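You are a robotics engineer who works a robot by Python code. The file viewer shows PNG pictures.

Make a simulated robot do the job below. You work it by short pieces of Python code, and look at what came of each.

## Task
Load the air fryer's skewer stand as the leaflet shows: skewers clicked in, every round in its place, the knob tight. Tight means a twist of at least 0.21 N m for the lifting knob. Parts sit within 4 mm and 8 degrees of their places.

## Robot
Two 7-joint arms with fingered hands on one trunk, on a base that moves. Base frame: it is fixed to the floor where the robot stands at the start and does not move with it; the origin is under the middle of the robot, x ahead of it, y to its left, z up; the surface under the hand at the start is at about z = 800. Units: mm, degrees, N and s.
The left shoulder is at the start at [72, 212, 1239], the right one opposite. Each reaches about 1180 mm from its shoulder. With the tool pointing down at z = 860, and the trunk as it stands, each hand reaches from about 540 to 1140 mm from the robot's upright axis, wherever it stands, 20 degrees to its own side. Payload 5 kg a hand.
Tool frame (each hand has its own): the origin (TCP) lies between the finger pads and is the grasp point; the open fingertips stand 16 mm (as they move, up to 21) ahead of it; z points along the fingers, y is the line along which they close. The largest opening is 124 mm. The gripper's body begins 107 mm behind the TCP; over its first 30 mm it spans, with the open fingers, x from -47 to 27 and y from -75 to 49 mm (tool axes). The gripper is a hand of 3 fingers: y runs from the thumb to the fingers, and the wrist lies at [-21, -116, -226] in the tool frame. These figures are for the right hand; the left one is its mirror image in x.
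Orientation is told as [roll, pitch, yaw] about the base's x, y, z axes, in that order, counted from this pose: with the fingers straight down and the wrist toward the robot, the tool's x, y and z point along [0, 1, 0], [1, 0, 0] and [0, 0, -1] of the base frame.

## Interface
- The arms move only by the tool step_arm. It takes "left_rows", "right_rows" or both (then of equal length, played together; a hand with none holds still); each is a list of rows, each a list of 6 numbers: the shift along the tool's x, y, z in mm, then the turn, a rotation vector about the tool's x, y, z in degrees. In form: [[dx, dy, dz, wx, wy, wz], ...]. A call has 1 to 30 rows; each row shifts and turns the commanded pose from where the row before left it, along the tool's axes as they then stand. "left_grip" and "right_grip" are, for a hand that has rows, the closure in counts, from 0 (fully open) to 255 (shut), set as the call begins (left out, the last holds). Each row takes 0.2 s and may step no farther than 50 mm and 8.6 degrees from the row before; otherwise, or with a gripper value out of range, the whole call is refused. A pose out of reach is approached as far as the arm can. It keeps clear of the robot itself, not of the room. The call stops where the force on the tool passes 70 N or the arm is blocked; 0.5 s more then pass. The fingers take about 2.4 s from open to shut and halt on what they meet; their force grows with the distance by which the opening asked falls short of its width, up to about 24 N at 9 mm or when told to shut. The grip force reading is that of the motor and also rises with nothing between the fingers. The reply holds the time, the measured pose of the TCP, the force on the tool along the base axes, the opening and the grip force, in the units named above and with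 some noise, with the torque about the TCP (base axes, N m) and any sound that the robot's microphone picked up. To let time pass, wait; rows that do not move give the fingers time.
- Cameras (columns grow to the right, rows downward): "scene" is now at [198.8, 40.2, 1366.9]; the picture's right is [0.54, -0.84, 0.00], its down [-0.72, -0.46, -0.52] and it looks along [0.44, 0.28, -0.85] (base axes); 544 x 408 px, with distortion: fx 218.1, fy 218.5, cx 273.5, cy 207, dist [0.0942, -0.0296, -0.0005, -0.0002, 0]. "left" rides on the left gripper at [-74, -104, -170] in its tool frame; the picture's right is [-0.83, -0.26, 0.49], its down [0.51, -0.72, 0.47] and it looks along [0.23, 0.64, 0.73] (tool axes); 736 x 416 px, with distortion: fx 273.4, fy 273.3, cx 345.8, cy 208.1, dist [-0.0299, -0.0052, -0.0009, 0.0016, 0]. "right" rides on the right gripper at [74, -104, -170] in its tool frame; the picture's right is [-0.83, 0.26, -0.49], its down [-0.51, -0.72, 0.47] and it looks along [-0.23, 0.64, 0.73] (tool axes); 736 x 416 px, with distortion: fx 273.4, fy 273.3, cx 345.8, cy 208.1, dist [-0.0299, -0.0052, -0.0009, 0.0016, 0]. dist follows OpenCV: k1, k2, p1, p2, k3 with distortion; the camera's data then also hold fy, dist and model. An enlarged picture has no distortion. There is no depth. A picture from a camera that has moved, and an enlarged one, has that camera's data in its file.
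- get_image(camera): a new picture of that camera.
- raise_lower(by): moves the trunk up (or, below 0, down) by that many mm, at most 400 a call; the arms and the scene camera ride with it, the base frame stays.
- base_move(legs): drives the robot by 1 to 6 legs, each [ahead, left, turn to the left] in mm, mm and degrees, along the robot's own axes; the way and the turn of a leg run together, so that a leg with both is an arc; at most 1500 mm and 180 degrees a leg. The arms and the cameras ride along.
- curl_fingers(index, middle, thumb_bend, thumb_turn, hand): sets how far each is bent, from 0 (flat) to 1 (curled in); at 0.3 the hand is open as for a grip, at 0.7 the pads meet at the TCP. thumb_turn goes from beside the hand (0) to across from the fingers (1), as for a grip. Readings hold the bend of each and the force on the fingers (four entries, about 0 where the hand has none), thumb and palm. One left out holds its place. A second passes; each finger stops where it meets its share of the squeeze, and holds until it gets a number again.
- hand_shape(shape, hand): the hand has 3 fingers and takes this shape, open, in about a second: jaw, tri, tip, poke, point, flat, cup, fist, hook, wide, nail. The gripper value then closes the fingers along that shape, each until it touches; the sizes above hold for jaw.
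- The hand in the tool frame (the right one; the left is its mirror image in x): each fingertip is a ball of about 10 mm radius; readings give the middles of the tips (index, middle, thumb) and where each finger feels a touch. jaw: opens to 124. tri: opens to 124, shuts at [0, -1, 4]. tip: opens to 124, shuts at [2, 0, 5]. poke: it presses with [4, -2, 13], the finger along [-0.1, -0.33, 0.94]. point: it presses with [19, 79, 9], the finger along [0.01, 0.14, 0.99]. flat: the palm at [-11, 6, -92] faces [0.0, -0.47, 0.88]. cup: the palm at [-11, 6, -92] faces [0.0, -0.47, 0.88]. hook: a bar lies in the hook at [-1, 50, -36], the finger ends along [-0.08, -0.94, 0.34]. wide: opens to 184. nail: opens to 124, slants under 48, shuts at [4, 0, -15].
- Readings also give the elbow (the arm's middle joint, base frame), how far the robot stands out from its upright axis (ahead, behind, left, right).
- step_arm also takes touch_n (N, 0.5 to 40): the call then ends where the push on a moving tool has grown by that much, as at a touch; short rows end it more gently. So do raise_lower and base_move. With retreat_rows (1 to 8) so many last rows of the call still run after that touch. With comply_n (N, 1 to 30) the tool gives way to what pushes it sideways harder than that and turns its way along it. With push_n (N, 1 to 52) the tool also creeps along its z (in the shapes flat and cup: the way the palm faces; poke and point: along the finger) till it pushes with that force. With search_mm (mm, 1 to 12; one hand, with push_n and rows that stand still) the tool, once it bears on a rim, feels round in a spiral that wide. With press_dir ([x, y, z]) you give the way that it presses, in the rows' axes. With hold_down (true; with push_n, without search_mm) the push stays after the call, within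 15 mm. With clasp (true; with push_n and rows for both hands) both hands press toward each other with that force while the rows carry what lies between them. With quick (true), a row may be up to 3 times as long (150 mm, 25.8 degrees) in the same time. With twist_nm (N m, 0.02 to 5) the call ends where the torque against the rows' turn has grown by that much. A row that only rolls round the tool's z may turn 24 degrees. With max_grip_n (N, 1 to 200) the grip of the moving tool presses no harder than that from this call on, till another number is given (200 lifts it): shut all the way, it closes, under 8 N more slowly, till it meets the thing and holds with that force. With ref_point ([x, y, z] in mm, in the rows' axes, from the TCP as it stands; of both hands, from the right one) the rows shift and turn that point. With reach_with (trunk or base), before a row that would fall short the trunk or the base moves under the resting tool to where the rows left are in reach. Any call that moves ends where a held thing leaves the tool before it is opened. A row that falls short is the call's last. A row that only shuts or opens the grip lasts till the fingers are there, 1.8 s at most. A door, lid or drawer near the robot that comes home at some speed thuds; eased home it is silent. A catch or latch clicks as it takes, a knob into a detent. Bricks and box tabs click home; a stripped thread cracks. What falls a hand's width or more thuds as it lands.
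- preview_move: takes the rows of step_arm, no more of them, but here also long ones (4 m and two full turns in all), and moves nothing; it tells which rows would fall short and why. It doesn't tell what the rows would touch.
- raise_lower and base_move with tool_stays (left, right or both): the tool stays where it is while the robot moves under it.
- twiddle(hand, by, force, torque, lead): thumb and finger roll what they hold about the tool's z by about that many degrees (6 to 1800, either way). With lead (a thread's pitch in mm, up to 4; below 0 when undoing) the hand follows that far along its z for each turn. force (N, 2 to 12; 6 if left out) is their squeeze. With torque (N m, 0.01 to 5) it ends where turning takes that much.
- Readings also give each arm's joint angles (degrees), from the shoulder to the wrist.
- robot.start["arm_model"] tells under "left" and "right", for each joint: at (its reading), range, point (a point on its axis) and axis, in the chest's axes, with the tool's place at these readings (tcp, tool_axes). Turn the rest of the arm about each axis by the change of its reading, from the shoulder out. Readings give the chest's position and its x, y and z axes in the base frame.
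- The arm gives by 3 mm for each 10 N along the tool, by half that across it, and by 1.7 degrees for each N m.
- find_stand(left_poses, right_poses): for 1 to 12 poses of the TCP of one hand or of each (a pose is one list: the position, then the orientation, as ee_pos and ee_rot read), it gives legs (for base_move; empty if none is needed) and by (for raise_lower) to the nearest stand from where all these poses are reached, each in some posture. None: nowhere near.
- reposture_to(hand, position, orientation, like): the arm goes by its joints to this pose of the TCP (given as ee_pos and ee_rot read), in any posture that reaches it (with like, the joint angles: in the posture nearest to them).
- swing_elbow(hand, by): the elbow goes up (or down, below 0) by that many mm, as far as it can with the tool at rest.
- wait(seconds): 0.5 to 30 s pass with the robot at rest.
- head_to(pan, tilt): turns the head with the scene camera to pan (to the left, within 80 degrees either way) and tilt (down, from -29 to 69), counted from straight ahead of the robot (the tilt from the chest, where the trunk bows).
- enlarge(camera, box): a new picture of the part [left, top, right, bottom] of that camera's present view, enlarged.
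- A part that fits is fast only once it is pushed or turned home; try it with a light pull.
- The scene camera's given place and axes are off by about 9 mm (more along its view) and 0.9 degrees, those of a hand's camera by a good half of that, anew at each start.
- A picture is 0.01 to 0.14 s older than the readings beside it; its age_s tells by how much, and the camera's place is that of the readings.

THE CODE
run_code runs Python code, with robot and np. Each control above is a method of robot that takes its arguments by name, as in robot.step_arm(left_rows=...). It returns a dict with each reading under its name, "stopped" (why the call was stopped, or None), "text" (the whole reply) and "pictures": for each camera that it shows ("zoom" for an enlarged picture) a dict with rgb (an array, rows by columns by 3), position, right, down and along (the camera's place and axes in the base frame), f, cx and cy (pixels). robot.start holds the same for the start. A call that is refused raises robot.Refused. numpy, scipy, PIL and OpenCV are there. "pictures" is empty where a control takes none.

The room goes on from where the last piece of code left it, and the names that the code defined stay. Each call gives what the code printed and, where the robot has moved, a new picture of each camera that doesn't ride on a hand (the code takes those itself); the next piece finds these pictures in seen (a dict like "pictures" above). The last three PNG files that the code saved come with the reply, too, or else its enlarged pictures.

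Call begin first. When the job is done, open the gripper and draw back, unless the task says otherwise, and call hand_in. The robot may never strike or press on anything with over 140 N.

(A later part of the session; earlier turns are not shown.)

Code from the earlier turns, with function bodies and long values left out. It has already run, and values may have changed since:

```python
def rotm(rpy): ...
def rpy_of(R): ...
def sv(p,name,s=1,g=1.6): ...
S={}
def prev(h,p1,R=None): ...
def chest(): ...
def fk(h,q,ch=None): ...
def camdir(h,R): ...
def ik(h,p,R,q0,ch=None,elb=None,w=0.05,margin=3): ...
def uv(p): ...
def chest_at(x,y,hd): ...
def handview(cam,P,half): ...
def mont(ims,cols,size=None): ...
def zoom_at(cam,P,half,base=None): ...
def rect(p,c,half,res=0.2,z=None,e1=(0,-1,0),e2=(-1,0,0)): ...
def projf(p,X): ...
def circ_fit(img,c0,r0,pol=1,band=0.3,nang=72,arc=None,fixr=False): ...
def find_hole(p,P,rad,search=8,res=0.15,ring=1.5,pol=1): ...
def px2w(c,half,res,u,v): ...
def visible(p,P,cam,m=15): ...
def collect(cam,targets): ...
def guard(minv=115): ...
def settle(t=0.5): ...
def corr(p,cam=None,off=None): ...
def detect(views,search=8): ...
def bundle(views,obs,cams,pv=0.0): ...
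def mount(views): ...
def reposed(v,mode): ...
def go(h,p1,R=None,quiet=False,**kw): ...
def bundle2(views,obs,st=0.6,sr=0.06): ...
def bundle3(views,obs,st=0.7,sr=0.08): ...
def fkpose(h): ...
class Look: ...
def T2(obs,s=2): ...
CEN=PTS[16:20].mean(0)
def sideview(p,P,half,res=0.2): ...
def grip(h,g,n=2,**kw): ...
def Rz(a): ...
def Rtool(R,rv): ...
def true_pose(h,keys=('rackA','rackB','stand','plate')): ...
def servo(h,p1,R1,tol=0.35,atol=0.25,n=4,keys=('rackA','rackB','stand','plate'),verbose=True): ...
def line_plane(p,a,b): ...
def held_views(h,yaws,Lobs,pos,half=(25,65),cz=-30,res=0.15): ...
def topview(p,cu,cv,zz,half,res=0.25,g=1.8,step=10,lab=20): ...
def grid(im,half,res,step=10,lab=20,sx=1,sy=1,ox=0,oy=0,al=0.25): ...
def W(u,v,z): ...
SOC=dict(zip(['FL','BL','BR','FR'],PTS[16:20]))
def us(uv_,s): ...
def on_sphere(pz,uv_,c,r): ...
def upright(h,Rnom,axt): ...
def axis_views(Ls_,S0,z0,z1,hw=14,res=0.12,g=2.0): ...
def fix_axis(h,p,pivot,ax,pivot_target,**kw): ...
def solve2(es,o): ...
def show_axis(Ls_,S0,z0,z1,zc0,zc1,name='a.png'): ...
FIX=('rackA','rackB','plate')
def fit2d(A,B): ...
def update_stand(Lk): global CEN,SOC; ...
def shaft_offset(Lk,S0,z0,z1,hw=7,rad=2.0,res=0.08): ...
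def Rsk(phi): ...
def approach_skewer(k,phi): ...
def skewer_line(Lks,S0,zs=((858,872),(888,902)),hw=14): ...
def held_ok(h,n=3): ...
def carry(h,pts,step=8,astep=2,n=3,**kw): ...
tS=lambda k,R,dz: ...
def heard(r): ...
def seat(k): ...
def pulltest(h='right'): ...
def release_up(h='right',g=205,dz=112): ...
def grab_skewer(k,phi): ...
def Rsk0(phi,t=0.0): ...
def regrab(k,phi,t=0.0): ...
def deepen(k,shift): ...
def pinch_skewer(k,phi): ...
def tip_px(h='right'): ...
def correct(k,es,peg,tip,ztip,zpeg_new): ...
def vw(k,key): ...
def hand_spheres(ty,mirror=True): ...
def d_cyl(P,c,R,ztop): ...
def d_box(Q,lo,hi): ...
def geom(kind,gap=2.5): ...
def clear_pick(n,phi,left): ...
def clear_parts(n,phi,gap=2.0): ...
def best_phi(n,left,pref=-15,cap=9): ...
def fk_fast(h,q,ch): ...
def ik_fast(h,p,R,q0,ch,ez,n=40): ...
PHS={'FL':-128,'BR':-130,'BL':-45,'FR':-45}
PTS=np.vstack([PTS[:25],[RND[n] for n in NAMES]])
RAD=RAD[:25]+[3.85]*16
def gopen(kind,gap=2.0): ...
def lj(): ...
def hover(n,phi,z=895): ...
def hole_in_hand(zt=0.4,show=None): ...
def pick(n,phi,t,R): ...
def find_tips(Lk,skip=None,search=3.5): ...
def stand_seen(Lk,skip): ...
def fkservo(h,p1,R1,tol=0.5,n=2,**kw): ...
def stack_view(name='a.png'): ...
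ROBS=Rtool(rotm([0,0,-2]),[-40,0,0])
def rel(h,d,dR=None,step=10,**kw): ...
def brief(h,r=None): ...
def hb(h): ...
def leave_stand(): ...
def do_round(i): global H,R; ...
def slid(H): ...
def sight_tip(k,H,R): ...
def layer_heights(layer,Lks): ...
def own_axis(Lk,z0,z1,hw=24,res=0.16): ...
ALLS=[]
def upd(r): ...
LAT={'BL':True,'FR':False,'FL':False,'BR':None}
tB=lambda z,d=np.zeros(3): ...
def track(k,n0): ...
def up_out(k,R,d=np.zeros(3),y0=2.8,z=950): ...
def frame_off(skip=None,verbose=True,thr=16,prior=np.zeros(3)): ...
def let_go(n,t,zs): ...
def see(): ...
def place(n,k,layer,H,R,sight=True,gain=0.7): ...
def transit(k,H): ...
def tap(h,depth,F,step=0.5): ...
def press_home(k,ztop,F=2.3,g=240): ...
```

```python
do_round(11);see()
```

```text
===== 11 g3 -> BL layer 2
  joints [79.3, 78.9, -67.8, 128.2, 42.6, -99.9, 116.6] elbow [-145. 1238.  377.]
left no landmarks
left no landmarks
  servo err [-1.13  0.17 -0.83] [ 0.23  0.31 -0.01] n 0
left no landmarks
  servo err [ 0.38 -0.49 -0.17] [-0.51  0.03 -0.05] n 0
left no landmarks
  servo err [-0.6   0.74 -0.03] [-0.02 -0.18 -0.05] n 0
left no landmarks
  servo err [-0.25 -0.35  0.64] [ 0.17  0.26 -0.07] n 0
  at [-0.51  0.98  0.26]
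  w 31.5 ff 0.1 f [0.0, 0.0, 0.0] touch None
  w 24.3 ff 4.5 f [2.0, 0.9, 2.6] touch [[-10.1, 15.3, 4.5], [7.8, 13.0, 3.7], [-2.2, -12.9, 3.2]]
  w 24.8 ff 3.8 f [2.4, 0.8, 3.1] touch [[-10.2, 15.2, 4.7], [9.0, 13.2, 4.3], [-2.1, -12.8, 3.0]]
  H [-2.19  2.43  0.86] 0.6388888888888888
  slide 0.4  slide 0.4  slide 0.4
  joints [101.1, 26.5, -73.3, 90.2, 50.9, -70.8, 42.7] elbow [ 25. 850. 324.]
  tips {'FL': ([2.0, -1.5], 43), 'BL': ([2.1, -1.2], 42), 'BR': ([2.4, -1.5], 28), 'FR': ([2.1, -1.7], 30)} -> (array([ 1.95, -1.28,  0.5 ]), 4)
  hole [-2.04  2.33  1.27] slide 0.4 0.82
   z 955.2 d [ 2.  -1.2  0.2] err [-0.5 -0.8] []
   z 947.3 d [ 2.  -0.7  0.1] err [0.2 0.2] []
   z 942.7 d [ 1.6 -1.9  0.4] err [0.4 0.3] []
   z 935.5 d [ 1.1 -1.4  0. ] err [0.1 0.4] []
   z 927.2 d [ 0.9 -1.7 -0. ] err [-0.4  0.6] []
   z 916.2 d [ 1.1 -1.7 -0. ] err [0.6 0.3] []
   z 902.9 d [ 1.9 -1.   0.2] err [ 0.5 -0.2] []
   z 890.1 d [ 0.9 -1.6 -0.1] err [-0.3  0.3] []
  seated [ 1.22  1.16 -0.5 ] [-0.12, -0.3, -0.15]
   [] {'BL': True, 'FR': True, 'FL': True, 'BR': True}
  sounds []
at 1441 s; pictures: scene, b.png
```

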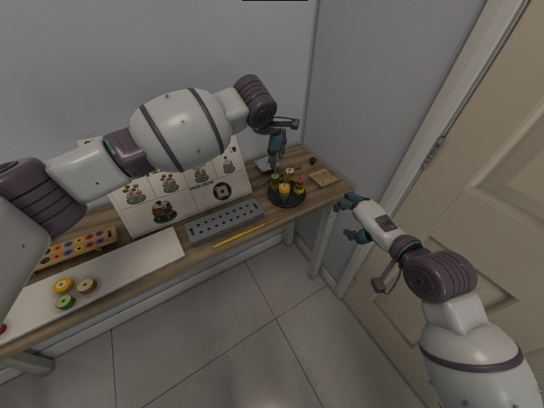

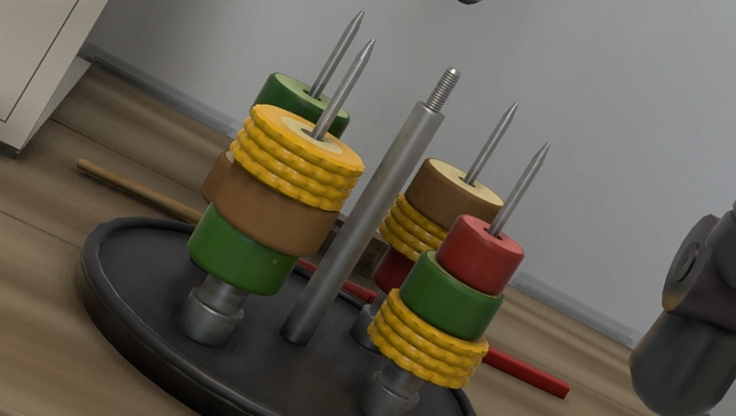

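```python
do_round(12);see()
```

```text
===== 12 r4 -> FL layer 3
  joints [82.4, 115.4, -86.2, 128.0, 50.7, -29.3, 51.3] elbow [-373. 1331.  542.]
  servo err [-0.84 -1.65  1.18] [-0.04  0.05 -0.14] n 4
  servo err [-0.03  0.14  0.21] [-0.12 -0.19  0.16] n 4
  at [-0.69 -0.22  0.1 ]
  w 25.8 ff 0.1 f [0.0, 0.0, 0.0] touch None
  w 15.4 ff 4.1 f [0.9, 3.0, 3.5] touch [[-7.6, 9.7, 4.9], [7.6, 12.1, 4.8], [-0.6, -9.6, 2.9]]
  w 15.3 ff 4.1 f [0.9, 3.1, 3.7] touch [[-8.4, 9.5, 5.5], [6.9, 11.6, 5.1], [0.9, -9.7, 3.5]]
  H [1.34 2.49 0.7 ] 1.0
  slide 0.0  slide 0.0  slide 0.3
  joints [104.1, 15.8, -72.3, 65.1, 103.8, -76.6, -58.1] elbow [ 20. 759. 340.]
  tips {'FL': ([0.4, -1.0], 39), 'BL': ([0.3, -1.1], 26), 'BR': ([3.1, -3.5], 2), 'FR': ([-1.0, 3.5], 6)} -> (array([ 0.34, -1.05, -0.07]), 2)
  hole [0.62 3.01 1.05] slide 0.3 1.0
   z 954.9 d [-0.4 -1.3 -0. ] err [ 0.1 -0.3] []
   z 948.3 d [-0.3 -1.  -0. ] err [0.1 0.2] []
   z 942.5 d [ 0.5 -1.4  0. ] err [0.5 1.3] []
   z 935.3 d [-0.3 -1.2 -0. ] err [-0.4  0.2] []
   z 928.3 d [ 0.  -2.1  0.1] err [-0.1 -0.2] []
   z 916.3 d [ 0.5 -2.1  0. ] err [ 0.1 -0.1] []
   z 908.1 d [-0.1 -2.  -0. ] err [0.3 0.1] []
  seated [ 0.27 -0.51 -0.75] [-0.07, 0.17, -0.49]
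   [] {'BL': True, 'FR': True, 'FL': True, 'BR': True}
  sounds []
at 1496 s; pictures: scene, b.png
```

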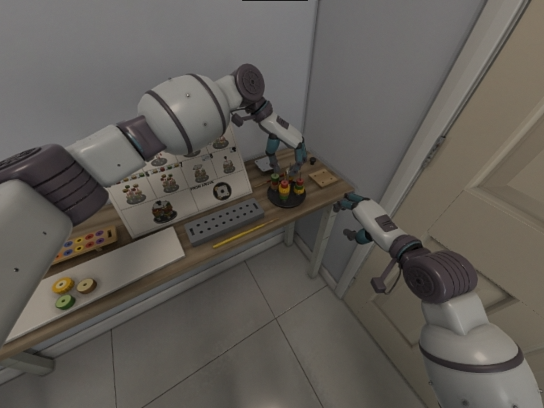

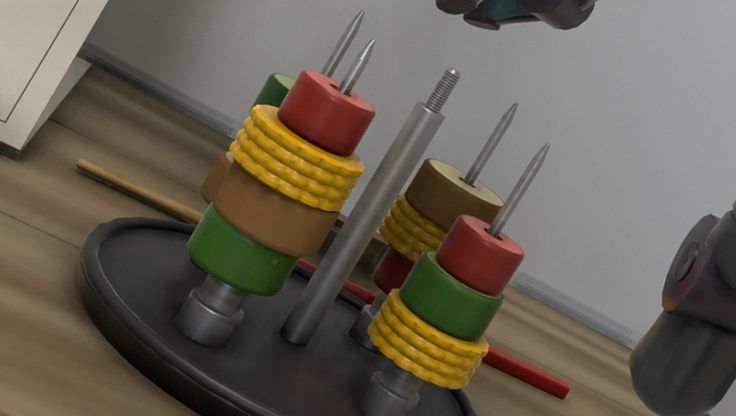

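```python
do_round(13);see()
```

```text
===== 13 b3 -> FR layer 3
  joints [86.8, 98.0, -81.8, 135.0, 40.7, -52.3, 68.5] elbow [-254. 1311.  458.]
  servo err [ 0.05 -1.   -0.68] [-0.16 -0.05  0.1 ] n 3
  servo err [0.51 0.07 0.41] [ 0.34 -0.26 -0.38] n 3
  at [ 0.41 -0.42  0.36]
  w 36.1 ff 0.0 f [0.2, 0.0, 0.1] touch None
  w 28.5 ff 6.0 f [2.4, 2.4, 4.9] touch [[-10.5, 15.8, 5.1], [8.1, 15.5, 5.2], [-1.8, -17.4, 2.7]]
  w 28.5 ff 6.2 f [2.3, 2.4, 4.8] touch [[-10.5, 15.9, 5.5], [7.5, 15.2, 5.9], [-2.1, -17.3, 2.5]]
  H [0.03 1.1  0.96] 0.9583333333333334
  slide 0.0  slide 0.1  slide 0.0
  joints [104.8, 19.6, -79.2, 90.0, 49.9, -72.6, 51.7] elbow [ 24. 788. 345.]
  tips {'FL': ([0.1, -1.5], 39), 'BL': ([-3.5, -1.0], 1), 'BR': ([0.3, -1.2], 31), 'FR': ([0.2, -1.3], 42)} -> (array([ 0.3 , -1.35, -0.14]), 3)
  hole [-0.03  1.45  0.96] slide 0.0 0.97
   z 953.2 d [-0.4 -1.3 -0. ] err [ 0.3 -1.7] []
   z 948.7 d [ 0.4 -1.   0. ] err [-0.2  0.1] []
   z 941.4 d [ 0.5 -1.   0. ] err [-0. -0.] []
   z 935.8 d [ 1.1 -0.8  0. ] err [-0.4 -0.2] []
   z 928.8 d [ 0.3 -1.2 -0.5] err [ 0.3 -0.1] []
   z 914.9 d [ 0.6 -0.4 -0.3] err [ 0.4 -0.1] []
   z 909.0 d [ 1.5  0.1 -0.1] err [0.6 0.8] []
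  seated [-0.96 -0.45 -1.1 ] [0.2, -0.02, -0.04]
   [] {'BL': True, 'FR': True, 'FL': True, 'BR': True}
  sounds []
at 1547 s; pictures: scene, b.png
```

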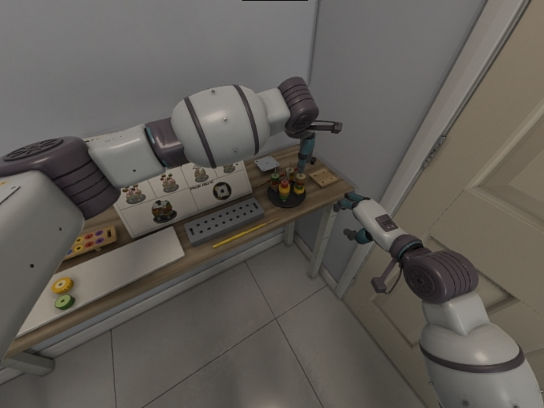

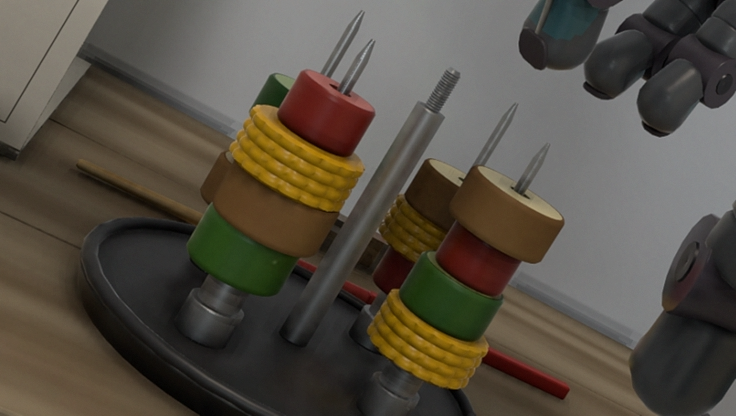

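```python
do_round(14);see()
```

```text
===== 14 c3 -> BL layer 3
  joints [89.0, 102.4, -83.6, 123.6, 71.5, -32.9, 18.0] elbow [-286. 1318.  475.]
left no landmarks
  servo err [-0.28  0.66 -0.15] [ 0.08 -0.05 -0.12] n 0
  servo err [ 0.53 -0.43  0.72] [ 0.05 -0.08 -0.04] n 1
left no landmarks
  servo err [-1.06  0.19 -1.99] [ 0.05  0.1  -0.  ] n 0
  servo err [ 1.4  -0.82  2.27] [ 0.05 -0.04 -0.04] n 1
left no landmarks
  at [ 1.71 -1.01  0.7 ]
  w 39.3 ff 0.1 f [0.0, 0.0, 0.0] touch None
  w 27.6 ff 5.6 f [3.3, 2.6, 5.9] touch [[-9.2, 16.6, 4.8], [6.8, 17.4, 4.7], [-0.8, -18.7, 3.9]]
  w 27.5 ff 6.5 f [3.1, 2.5, 5.9] touch [[-8.9, 16.4, 5.0], [5.9, 17.3, 5.1], [-0.8, -18.4, 3.6]]
  H [0.47 0.22 1.3 ] 0.9305555555555556
  slide 0.0  slide 0.0  slide 0.0
  joints [104.8, 26.5, -78.6, 89.1, 54.0, -68.4, 44.6] elbow [ 34. 845. 350.]
  tips {'FL': ([0.9, -0.3], 43), 'BL': ([1.0, -0.2], 31), 'BR': ([1.3, -0.3], 30), 'FR': ([1.1, -0.3], 18)} -> (array([ 1.  , -0.21,  0.21]), 4)
  hole [0.53 1.2  1.3 ] slide 0.0 1.0
   z 954.8 d [ 0.1 -0.8 -0.4] err [-1.  -1.3] []
   z 947.5 d [-0.5 -0.1 -0.8] err [ 0.1 -0.1] []
   z 942.9 d [-1.1 -1.6 -0.3] err [0.5 0.7] []
   z 936.1 d [-1.  -1.3 -0.5] err [ 0.1 -0.3] []
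   z 927.0 d [-0.3 -0.2 -0.9] err [-0.4 -0.2] []
   z 917.0 d [-0.4 -1.1 -0.1] err [-0.1 -0.4] []
   z 907.2 d [-0.3 -1.1 -0.2] err [-0.3 -0.3] []
  seated [-0.73  0.9   0.41] [-0.03, 0.38, -0.08]
   [(1595.3, 'heard: pop', [533.0, 67.3, 904.7])] {'BL': False, 'FR': True, 'FL': True, 'BR': True}
  sounds ['heard: pop']
at 1601 s; pictures: scene, b.png
```

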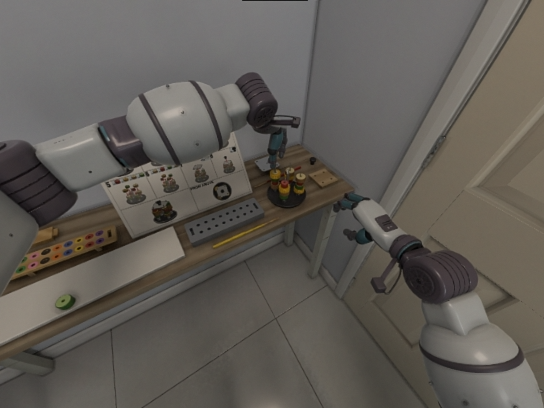

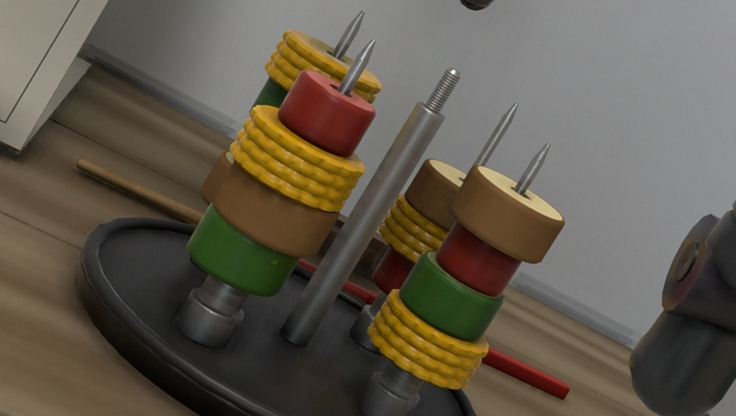

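```python
press_home('BL',904.6,g=240);see()
```

```text
tips {'FL': ([-0.2, -0.4], 40), 'BR': ([-0.3, -0.3], 46), 'FR': ([-0.2, -0.2], 18)} -> (array([-0.1 , -0.35, -0.25]), 3)
   err [ 1.7  0.8 -0.4]
   err [-0.4 -0.6  0.5]
  tap  [ 1.57 -1.15  2.5 ] [(1614.2, 'heard: snap', [532.7, 65.6, 920.5])]
BL {'BL': True, 'FR': True, 'FL': True, 'BR': True} [(1614.2, 'heard: snap', [532.7, 65.6, 920.5])]
at 1618 s; pictures: scene, b.png
```

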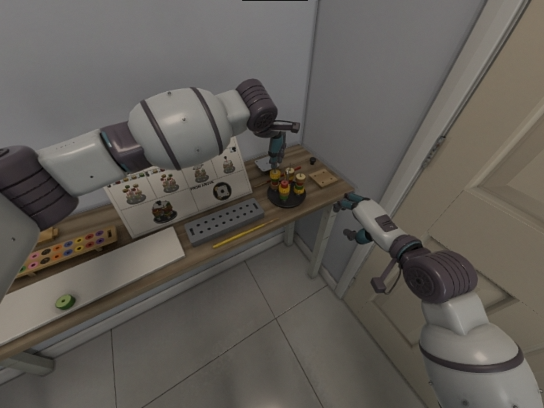

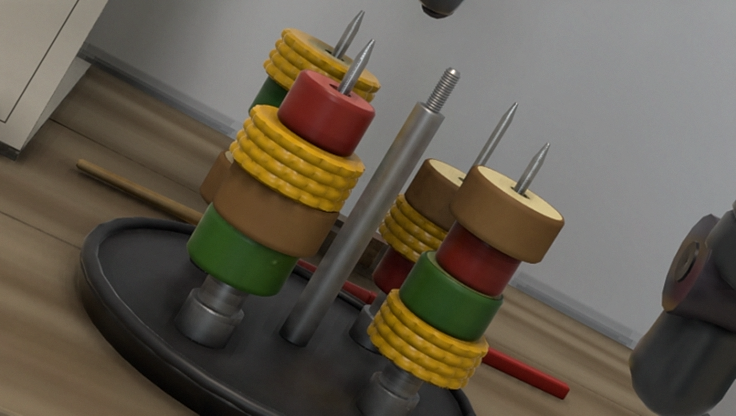

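```python
do_round(15);see()
```

```text
===== 15 g4 -> BR layer 3
  joints [88.7, 104.5, -86.8, 136.4, 40.1, -47.1, 66.6] elbow [-304. 1323.  483.]
  servo err [-0.43 -0.46  0.16] [-0.15  0.03  0.27] n 1
  at [-0.34  0.1  -0.67]
  w 32.2 ff 0.1 f [0.7, 0.3, 0.0] touch [[-18.1, 26.0, 16.5], [18.1, 23.7, 16.3], None]
  w 24.2 ff 5.7 f [3.5, 1.9, 4.5] touch [[-9.5, 15.3, 7.3], [6.6, 12.8, 4.5], [-0.4, -14.2, 2.7]]
  w 22.6 ff 6.0 f [2.7, 2.4, 4.6] touch [[-8.8, 13.2, 4.5], [6.1, 13.0, 4.8], [-2.0, -13.8, 2.9]]
  H [ 0.02  1.59 -0.07] 0.9583333333333334
  slide 0.0  slide 0.0  slide 0.0
  joints [109.5, -1.8, -72.5, 28.3, 106.8, -82.6, -77.9] elbow [-36. 617. 386.]
  tips {'FL': ([1.4, -1.5], 42), 'BL': ([1.3, -1.3], 26), 'BR': ([1.6, -1.3], 32), 'FR': ([1.6, -1.4], 21)} -> (array([ 1.47, -1.4 , -0.06]), 4)
  hole [ 0.87  1.53 -0.07] slide 0.0 0.96
   z 954.5 d [-0.5  0.2  0.2] err [-0.7 -1.4] []
   z 946.8 d [0.8 0.8 0.3] err [ 0.4 -1.1] []
   z 940.6 d [-0.2  0.6  0.1] err [1.  0.7] []
   z 934.4 d [-0.2  0.1  0.2] err [-1.2 -1.3] []
   z 927.7 d [0.5 0.5 0.3] err [-0.   0.2] []
   z 913.9 d [0.2 1.  0. ] err [-0.4 -0.2] ['pop']
   z 906.2 d [0.3 0.6 0. ] err [-0.1 -0. ] ['pop']
  seated [ 0.56  0.79 -0.24] [-0.2, 0.09, -0.01]
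   [(1662.2, 'heard: pop', [544.2, 3.0, 913.5])] {'BL': True, 'FR': True, 'FL': True, 'BR': False}
  sounds ['heard: pop']
at 1671 s; pictures: scene, b.png
```

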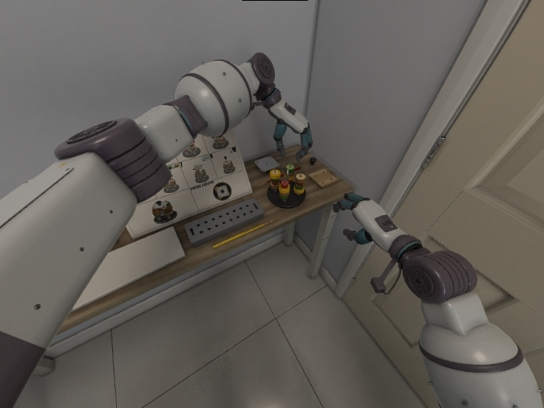

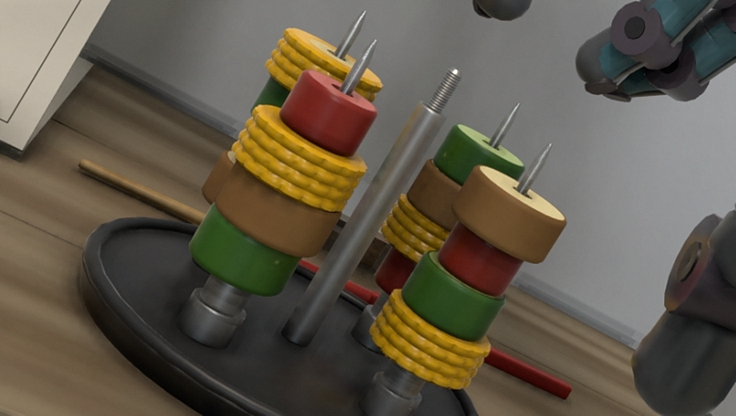

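```python
press_home('BR',904.6,g=242)
r=go('left',np.r_[CEN[:2],985]+[10,60,0],rotm([0,0,8.25-60]),step=15,astep=7,quiet=True);settle();lj()
Ll=Look('left',keys=FIX,verbose=True);Lr=Look('right',keys=FIX);Ls=Look('scene',keys=FIX)
PC=np.array([698.3,37.0,822.4])
sv(Ll.full['rgb'],'a.png',1.5,1.4)
sv(mont([Ll.at(PC,70)['rgb'],Ls.at(PC,70)['rgb']],2),'b.png',1,1.4)
z=Ls.at([W(180,380,810),W(290,790,1010),W(180,790,810),W(290,380,1010)],10);sv(z['rgb'],'c.png',2,1.2)
```

```text
tips {'FL': ([-0.1, -0.3], 40), 'BL': ([-0.1, -0.1], 23), 'FR': ([-0.0, -0.3], 20)} -> (array([-0.04, -0.17,  0.12]), 3)
   err [-0.2 -0.7  1.7]
   err [ 0.2  0.4 -0.6]
  tap  [ 0.83 -2.18  0.91] [(1684.2, 'heard: snap', [546.3, 1.9, 922.2])]
BR {'BL': True, 'FR': True, 'FL': True, 'BR': True} [(1684.2, 'heard: snap', [546.3, 1.9, 922.2])]
  joints [109.8, 29.4, -83.2, 92.8, 64.7, -61.3, 33.1] elbow [ 36. 867. 393.]
left no landmarks
at 1691 s; pictures: scene, a.png, b.png, c.png
```

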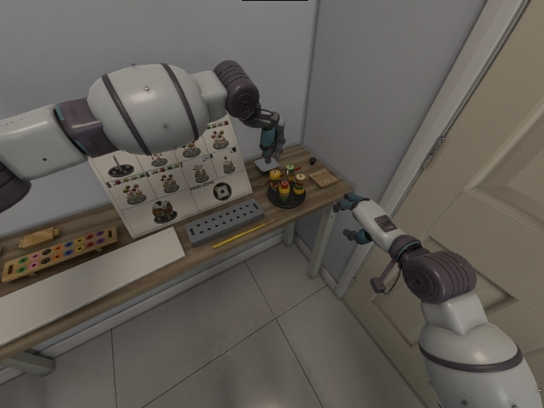

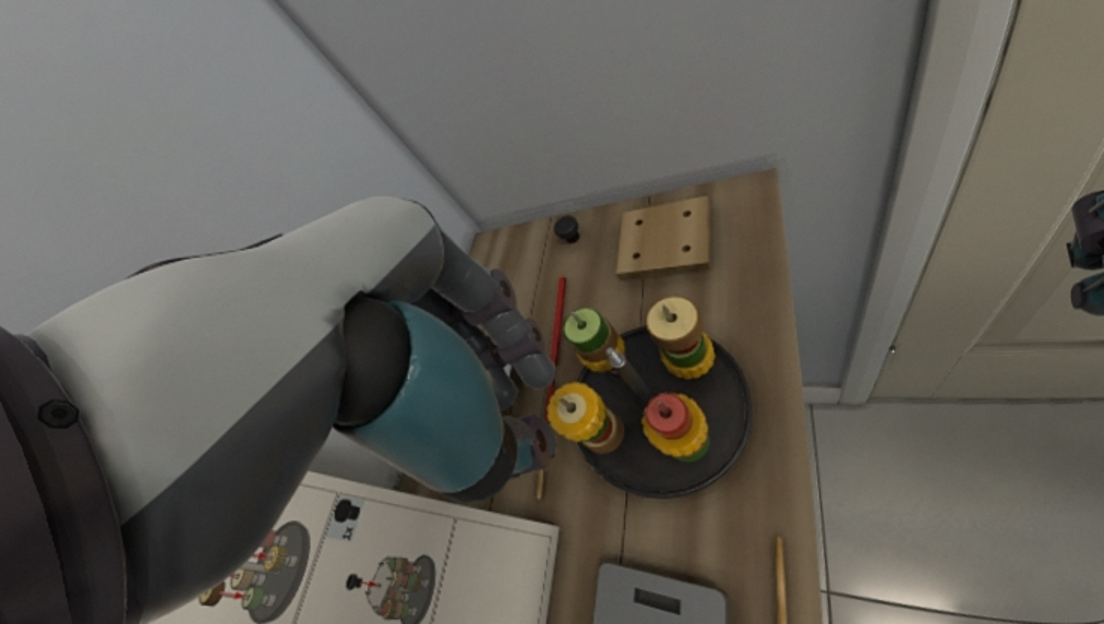

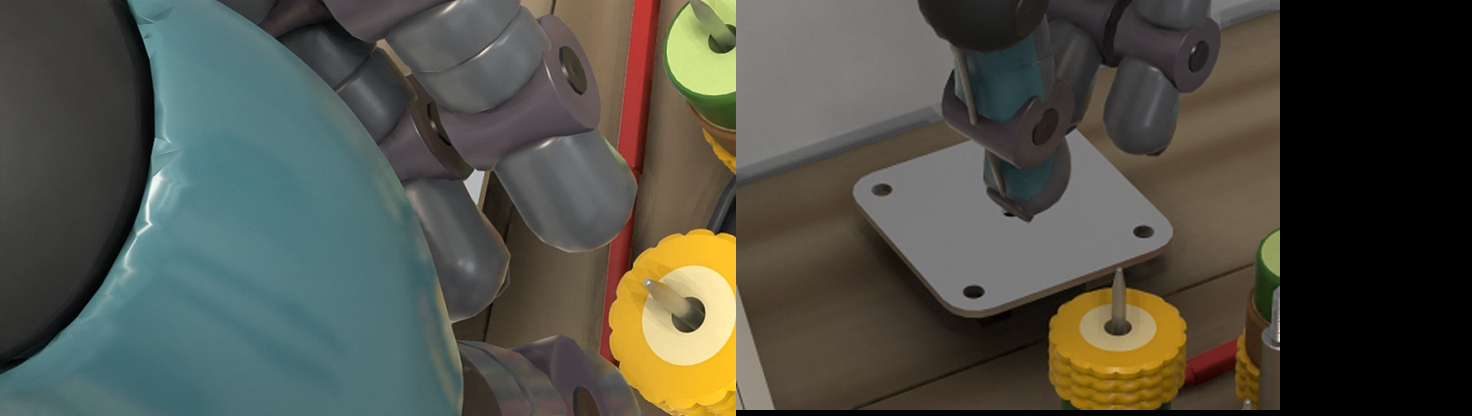

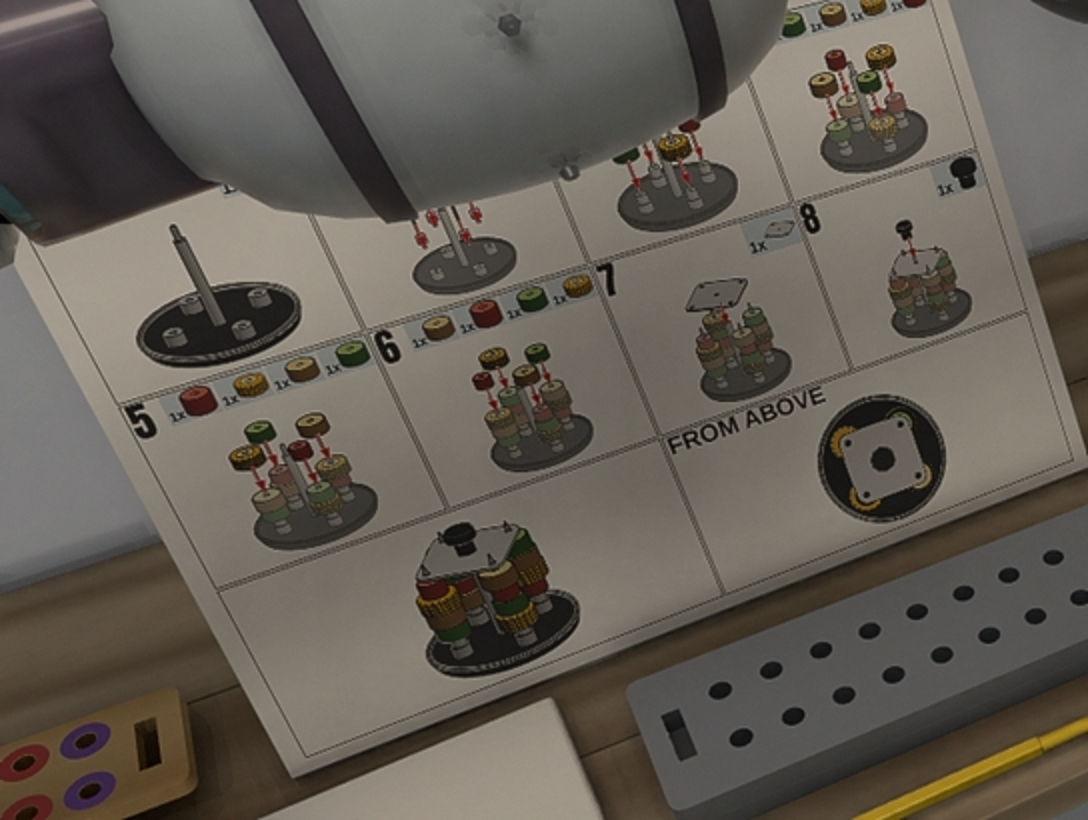

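```python
print(uv(PC),uv([647.1,-162.3,800]),S['right_joint angles'],S['right_elbow'])
```

```text
[297.39 238.39  23.9 ] [218.12  48.5    1.5 ] [12.9, 19.9, 7.6, 136.2, 30.6, -44.3, -5.0] [-368.7, 10.1, 797.1]
at 1691 s; pictures: none, as the robot has not moved
```

```python
RLO=Rtool(rotm([0,0,8.25-80]),[-35,0,0])
go('left',W(60,420,990),rotm([0,0,8.25-70]),step=20,quiet=True)
r=prev('left',W(20,450,925),RLO)
r=prev('right',W(60,200,1010),rotm([0,0,8.25]))
ch=(np.array(S['chest position']),np.array(S['chest axes']).T)
for phi in (0,90):
  for P in (W(297,238,826),W(107,258,912)):
    for ez in (950,1100,1250):
        q,e,mg,pts=ik_fast('right',P,rotm([0,0,8.25+phi]),[60,30,20,60,0,-40,0],ch,ez,80);print(phi,uv(P),ez,q.round(0),round(e,1),mg.min().round(0),uv(pts[3]).round(0))
```

```text
every row is in reach
left fingertips at the last pose, as now bent (base frame): [[386.0, 187.0, 930.0], [409.0, 195.0, 930.0], [389.0, 219.0, 912.0]]
every row is in reach
right fingertips at the last pose, as now bent (base frame): [[502.0, -18.0, 1005.0], [505.0, -42.0, 1005.0], [433.0, -40.0, 1006.0]]
0 [297.  238.   27.5] 950 [ 78.  -7.  -0.  51.   9. -71. -21.] 45.4 16.0 [-261.  310.  174.]
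0 [297.  238.   27.5] 1100 [ 99.  16. -76.  50.  66. -48.   9.] 0.0 39.0 [-259.  200.  302.]
0 [297.  238.   27.5] 1250 [ 122.   10. -136.   50.  123.  -24.    5.] 0.0 11.0 [-215.  228.  451.]
0 [107.  258.  113.5] 950 [ 72.  26. -35.  96.  40. -82.  12.] 0.0 33.0 [-404.  167.  152.]
0 [107.  258.  113.5] 1100 [ 94.  41. -70.  96.  56. -63.  30.] 0.1 48.0 [-418.   71.  302.]
0 [107.  258.  113.5] 1250 [ 121.   41. -107.   96.   66.  -45.   42.] 0.0 40.0 [-398.   58.  452.]
90 [297.  238.   27.5] 950 [  94.   -2.  -14.   21.   47.  -94. -106.] 101.4 19.0 [-194.  327.  286.]
90 [297.  238.   27.5] 1100 [  96.   -3.   -1.   23.   33.  -95. -107.] 81.9 20.0 [-180.  305.  373.]
90 [297.  238.   27.5] 1250 [ 108.   -5. -182.    2.  214.  -85. -115.] 83.3 -50.0 [-173.  314.  407.]
90 [107.  258.  113.5] 950 [  79.   -5.    6.   62.   35. -129.  -94.] 46.1 -14.0 [-275.  287.  171.]
90 [107.  258.  113.5] 1100 [ 97.  25. -62.  61. 102. -93. -83.] 0.0 22.0 [-313.  142.  302.]
90 [107.  258.  113.5] 1250 [ 120.   27. -111.   61.  141.  -73.  -94.] 0.0 23.0 [-300.  127.  451.]
at 1694 s; pictures: scene
```

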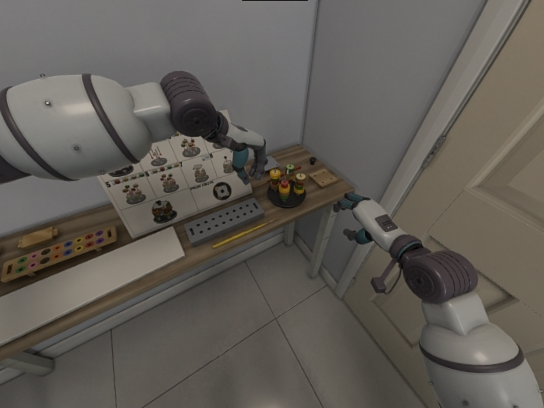

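```python
n0=len(ALLS)
go('left',W(20,470,965),RLO,step=15,astep=5,quiet=True);go('left',W(20,470,930),RLO,step=10,quiet=True)
go('right',W(-150,230,1010),ROBS,step=20,quiet=True);guard(150)
go('right',W(-30,230,1020),rotm([0,-15,5]),step=20,astep=5,quiet=True);guard(150)
go('right',W(150,215,1010),rotm([0,0,8.25]),step=20,astep=5,quiet=True);guard(140)
settle();print(uv(S['right_elbow']),S['right_joint angles'],ALLS[n0:])
Lr=Look('right',keys=FIX,verbose=True);Ll=Look('left',keys=FIX,verbose=True);Ls=Look('scene',keys=FIX,verbose=True)
sv(mont([Lr.full['rgb'],Ll.full['rgb']],2),'a.png',1,1.4)
sv(mont([Lr.at(PC,75)['rgb'],Ll.at(PC,75)['rgb'],Ls.at(PC,75)['rgb']],2),'b.png',1,1.5)
```

```text
[-324.54  211.26  179.2 ] [79.1, 16.2, -21.8, 87.1, 35.4, -92.4, 0.7] []
right landmarks 11 rms 0.03 d [-0.    0.06  0.01 -0.34 -0.27 -0.73]
left landmarks 7 rms 0.01 d [-0.03  0.01  0.02  0.26  0.37 -0.84]
scene landmarks 16 rms 0.01 d [-0.02  0.02  0.   -0.24 -0.41  0.14]
at 1704 s; pictures: scene, a.png, b.png
```

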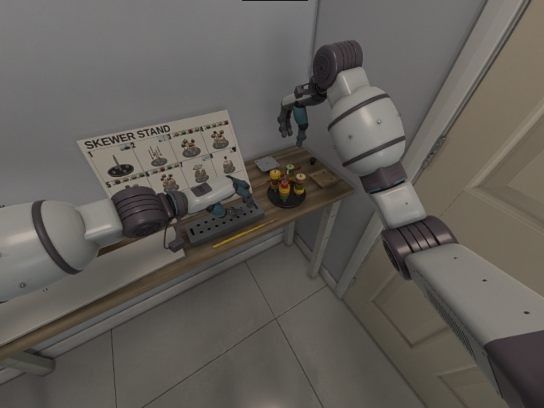

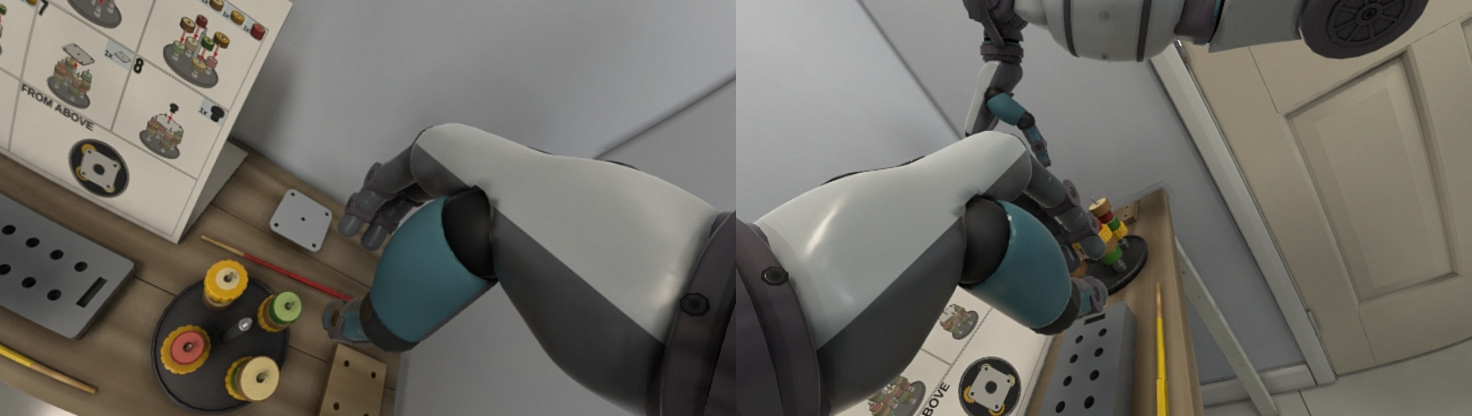

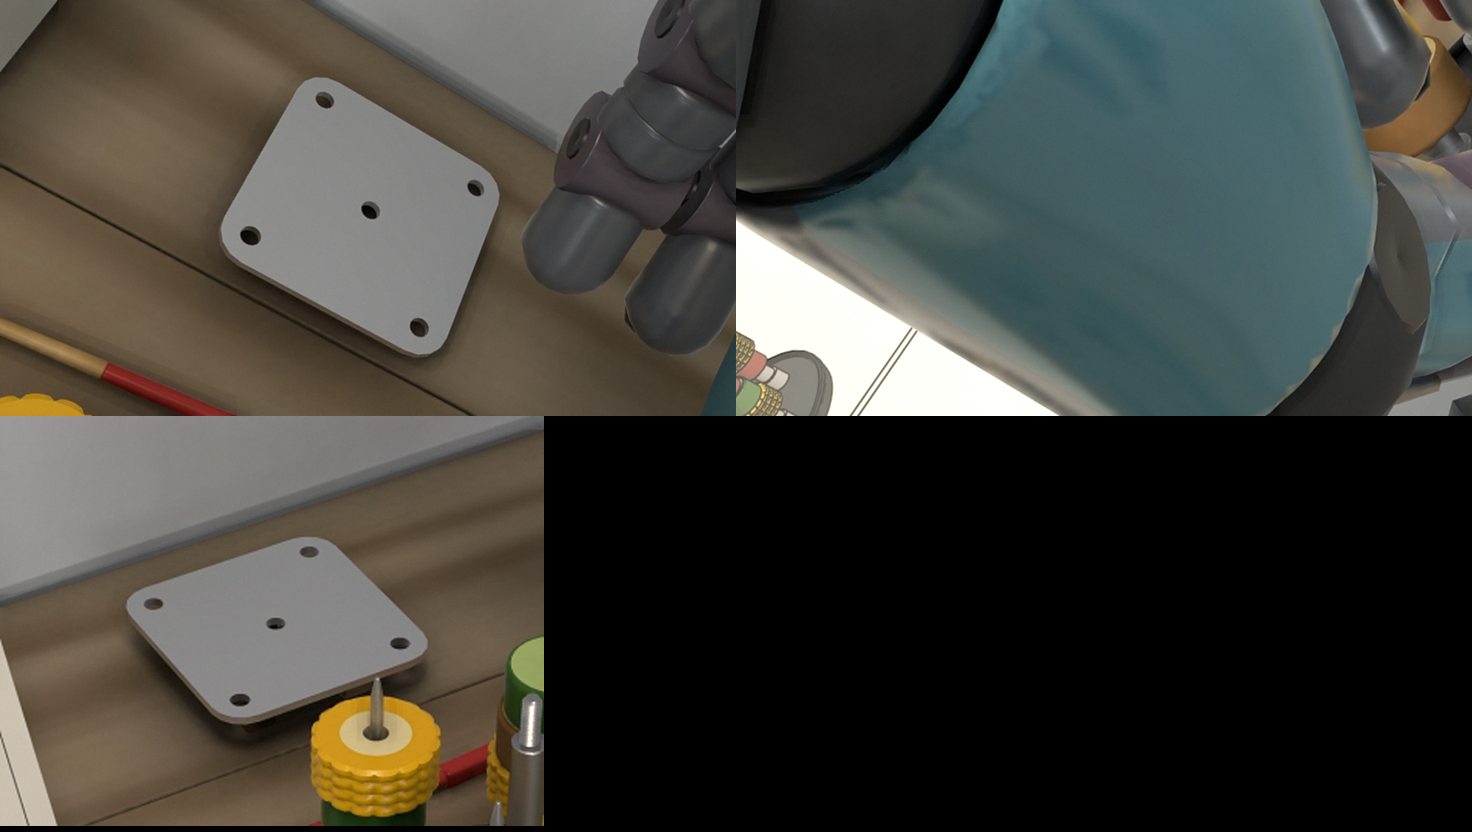

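```python
RLO=Rtool(rotm([0,0,8.25-48]),[-42,0,0])
r=go('left',W(30,480,925),RLO,step=10,astep=5,quiet=True);settle();lj()
Ll=Look('left',keys=FIX,verbose=True)
zr=Lr.at(W(310,238,815),85);zs=Ls.at(W(310,238,815),85);zl=Ll.at(W(300,238,815),70)
sv(mont([topview(zr,310,238,822.4,(70,90),0.22,g=1.6,step=5,lab=20),topview(zr,330,238,798.5,(70,90),0.22,g=1.6,step=5,lab=20)],2),'a.png',g=1)
sv(mont([Ll.full['rgb'],zl['rgb']],2),'b.png',1,1.6)
for i in range(20,25):
    X,r_,q,w=find_hole(Lr.at(PTS[i],12),PTS[i],RAD[i],4);print(uv(X),r_,q)
```

```text
joints [45.8, 44.8, -42.3, 131.8, -8.0, -45.6, 53.6] elbow [-178. 1098.  110.]
left landmarks 13 rms 0.03 d [-0.06 -0.03  0.11  0.12  0.73 -0.63]
[264.89 271.02  23.89] 3.532027591625701 0.8611111111111112
[329.9  271.14  23.89] 3.541541131361769 0.8750000000000001
[330.04 206.1   23.88] 3.5402893482156297 0.7083333333333333
[265.   205.97  23.88] 3.5345439379975665 0.8333333333333334
[297.33 238.57  23.89] 3.4290803336688844 0.5
at 1706 s; pictures: scene, a.png, b.png
```

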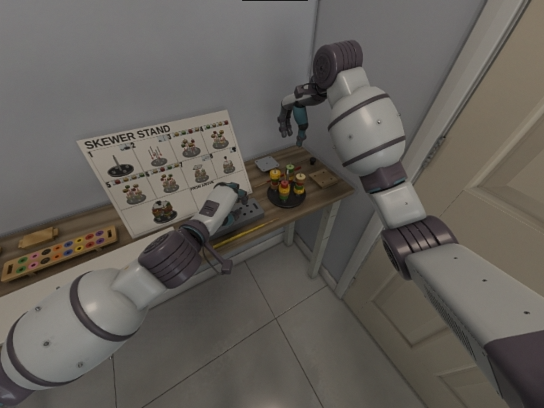

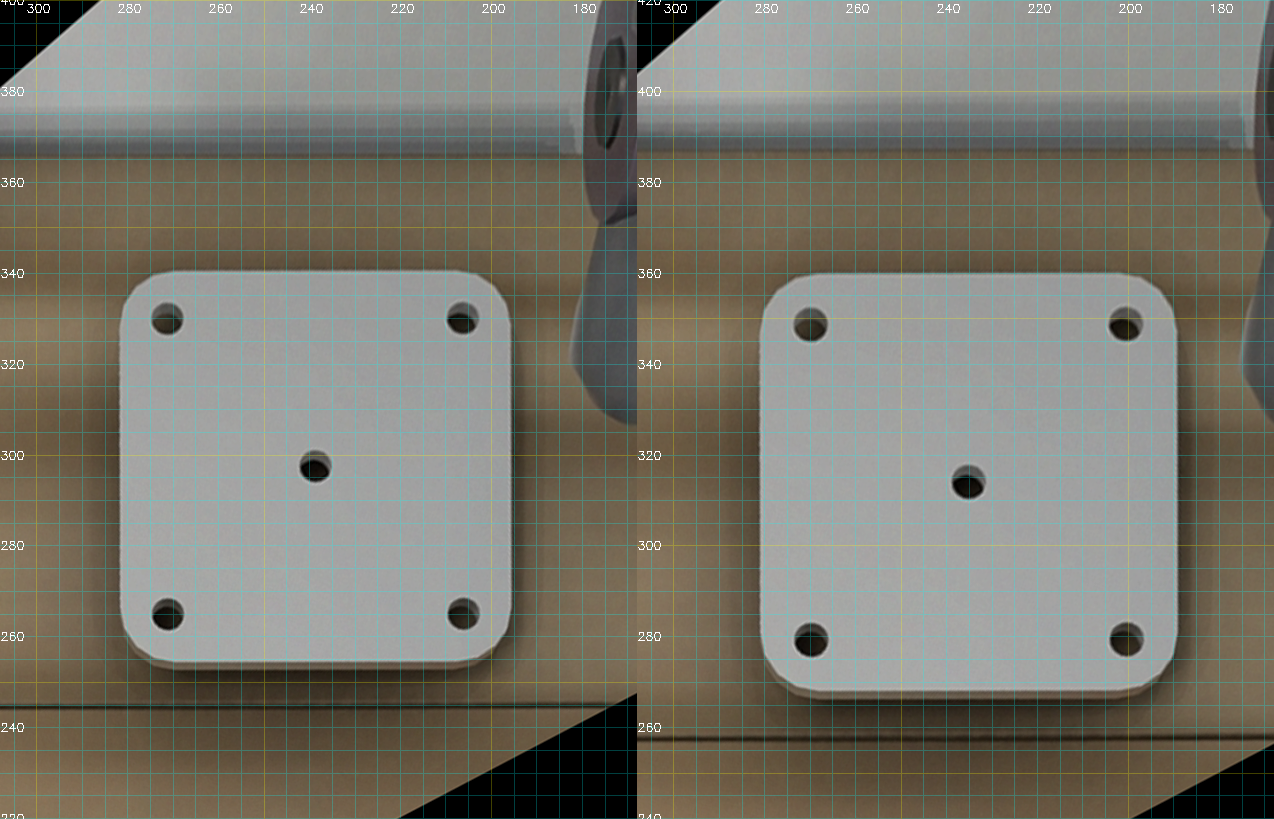

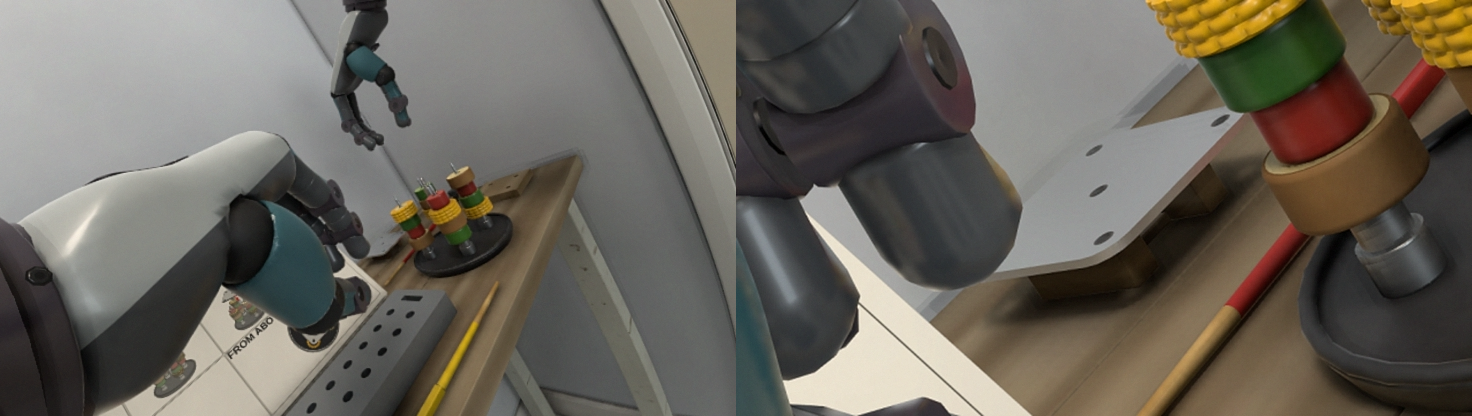

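```python
RP=rotm([0,0,8.25]);PC=W(297.45,238.55,822.4)
grip('right',55,n=3,max_grip_n=200);settle();print(S['right_grip_width'],S['right_fingertips'])
r=go('right',W(270,236,1000),RP,step=20,quiet=True);guard(130)
r=go('right',W(285,236,880),RP,step=15,quiet=True,touch_n=6);guard(130);settle()
print(uv(S['right_elbow']),S['right_joint angles'])
p,R_,Lr=true_pose('right',FIX);print(uv(p),rpy_of(R_),Lr.n)
Ll=Look('left',keys=FIX);Ls=Look('scene',keys=FIX)
c=W(300,238,870)
sv(mont([Lr.full['rgb'],Ll.at(c,110)['rgb'],Ls.at(c,110)['rgb']],2),'b.png',1,1.5)
```

```text
98.7 [[12.4, 57.4, 4.5], [-12.1, 57.5, 5.0], [-0.7, -59.5, 3.8]]
[-260.45  266.53  211.5 ] [84.6, 7.0, -29.4, 56.5, 32.5, -69.8, -4.7]
[284.47 237.41  82.05] [ 0.1  -0.15  8.2 ] 3
at 1716 s; pictures: scene, b.png
```

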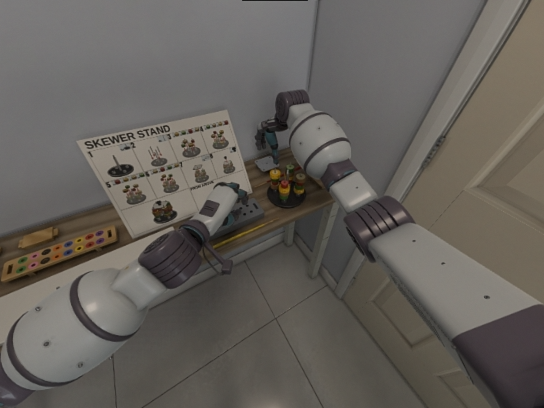

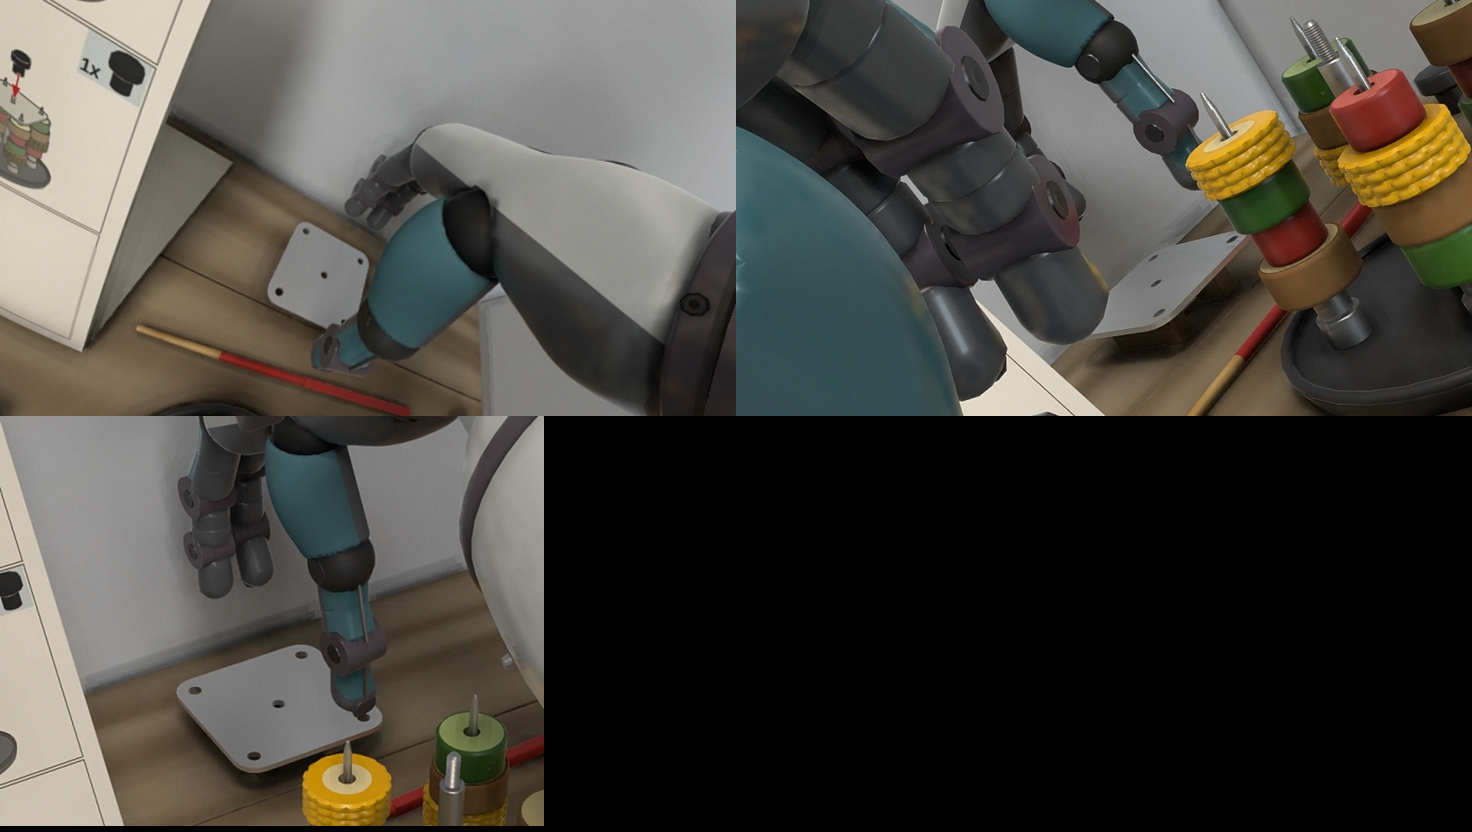

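```python
TP=lambda z:np.r_[W(298.4,236.6,0)[:2],z]
r=rel('right',TP(860)-p,step=2.5,touch_n=3);settle()
p,R_,Lr=true_pose('right',FIX);print(p-TP(860),rpy_of(R_),Lr.n,S['last'].get('right_mean force'));hb('right')
v=TP(842)-p;v[:2]*=0.8;r=rel('right',v,step=2.5,touch_n=3,quiet=True);settle()
p,R_,Lr=true_pose('right',FIX);print(p-TP(842),rpy_of(R_),Lr.n);hb('right')
v=TP(822)-p;v[:2]*=0.8;r=rel('right',v,step=1.8,touch_n=3,quiet=True);settle()
p,R_,Lr=true_pose('right',FIX);print(p-TP(822),rpy_of(R_),Lr.n);hb('right')
Ll=Look('left',keys=FIX);Ls=Look('scene',keys=FIX)
c=W(298,238,825)
sv(mont([Lr.at(c,75)['rgb'],Ll.at(c,75)['rgb'],Ls.at(c,75)['rgb']],2),'b.png',1,1.6)
```

```text
right t 1718.1 [699.4, 35.9, 861.1] [-0.1, -0.1, 8.2] F [-0.2, -0.1, 0.1] stop  
[ 0.59 -0.03  1.12] [ 0.03 -0.09  8.22] 2 [-0.27, 0.14, 0.28]
  w 98.7 ff 0.1 f [0.0, 0.0, 0.0] touch None
[ 0.75 -0.17  0.06] [ 0.1  -0.16  8.17] 1
  w 98.7 ff 0.1 f [0.0, 0.0, 0.1] touch None
[-0.88 -0.49 -0.98] [ 0.17 -0.08  8.17] 2
  w 98.7 ff 0.1 f [0.0, 0.0, 0.1] touch None
at 1725 s; pictures: scene, b.png
```

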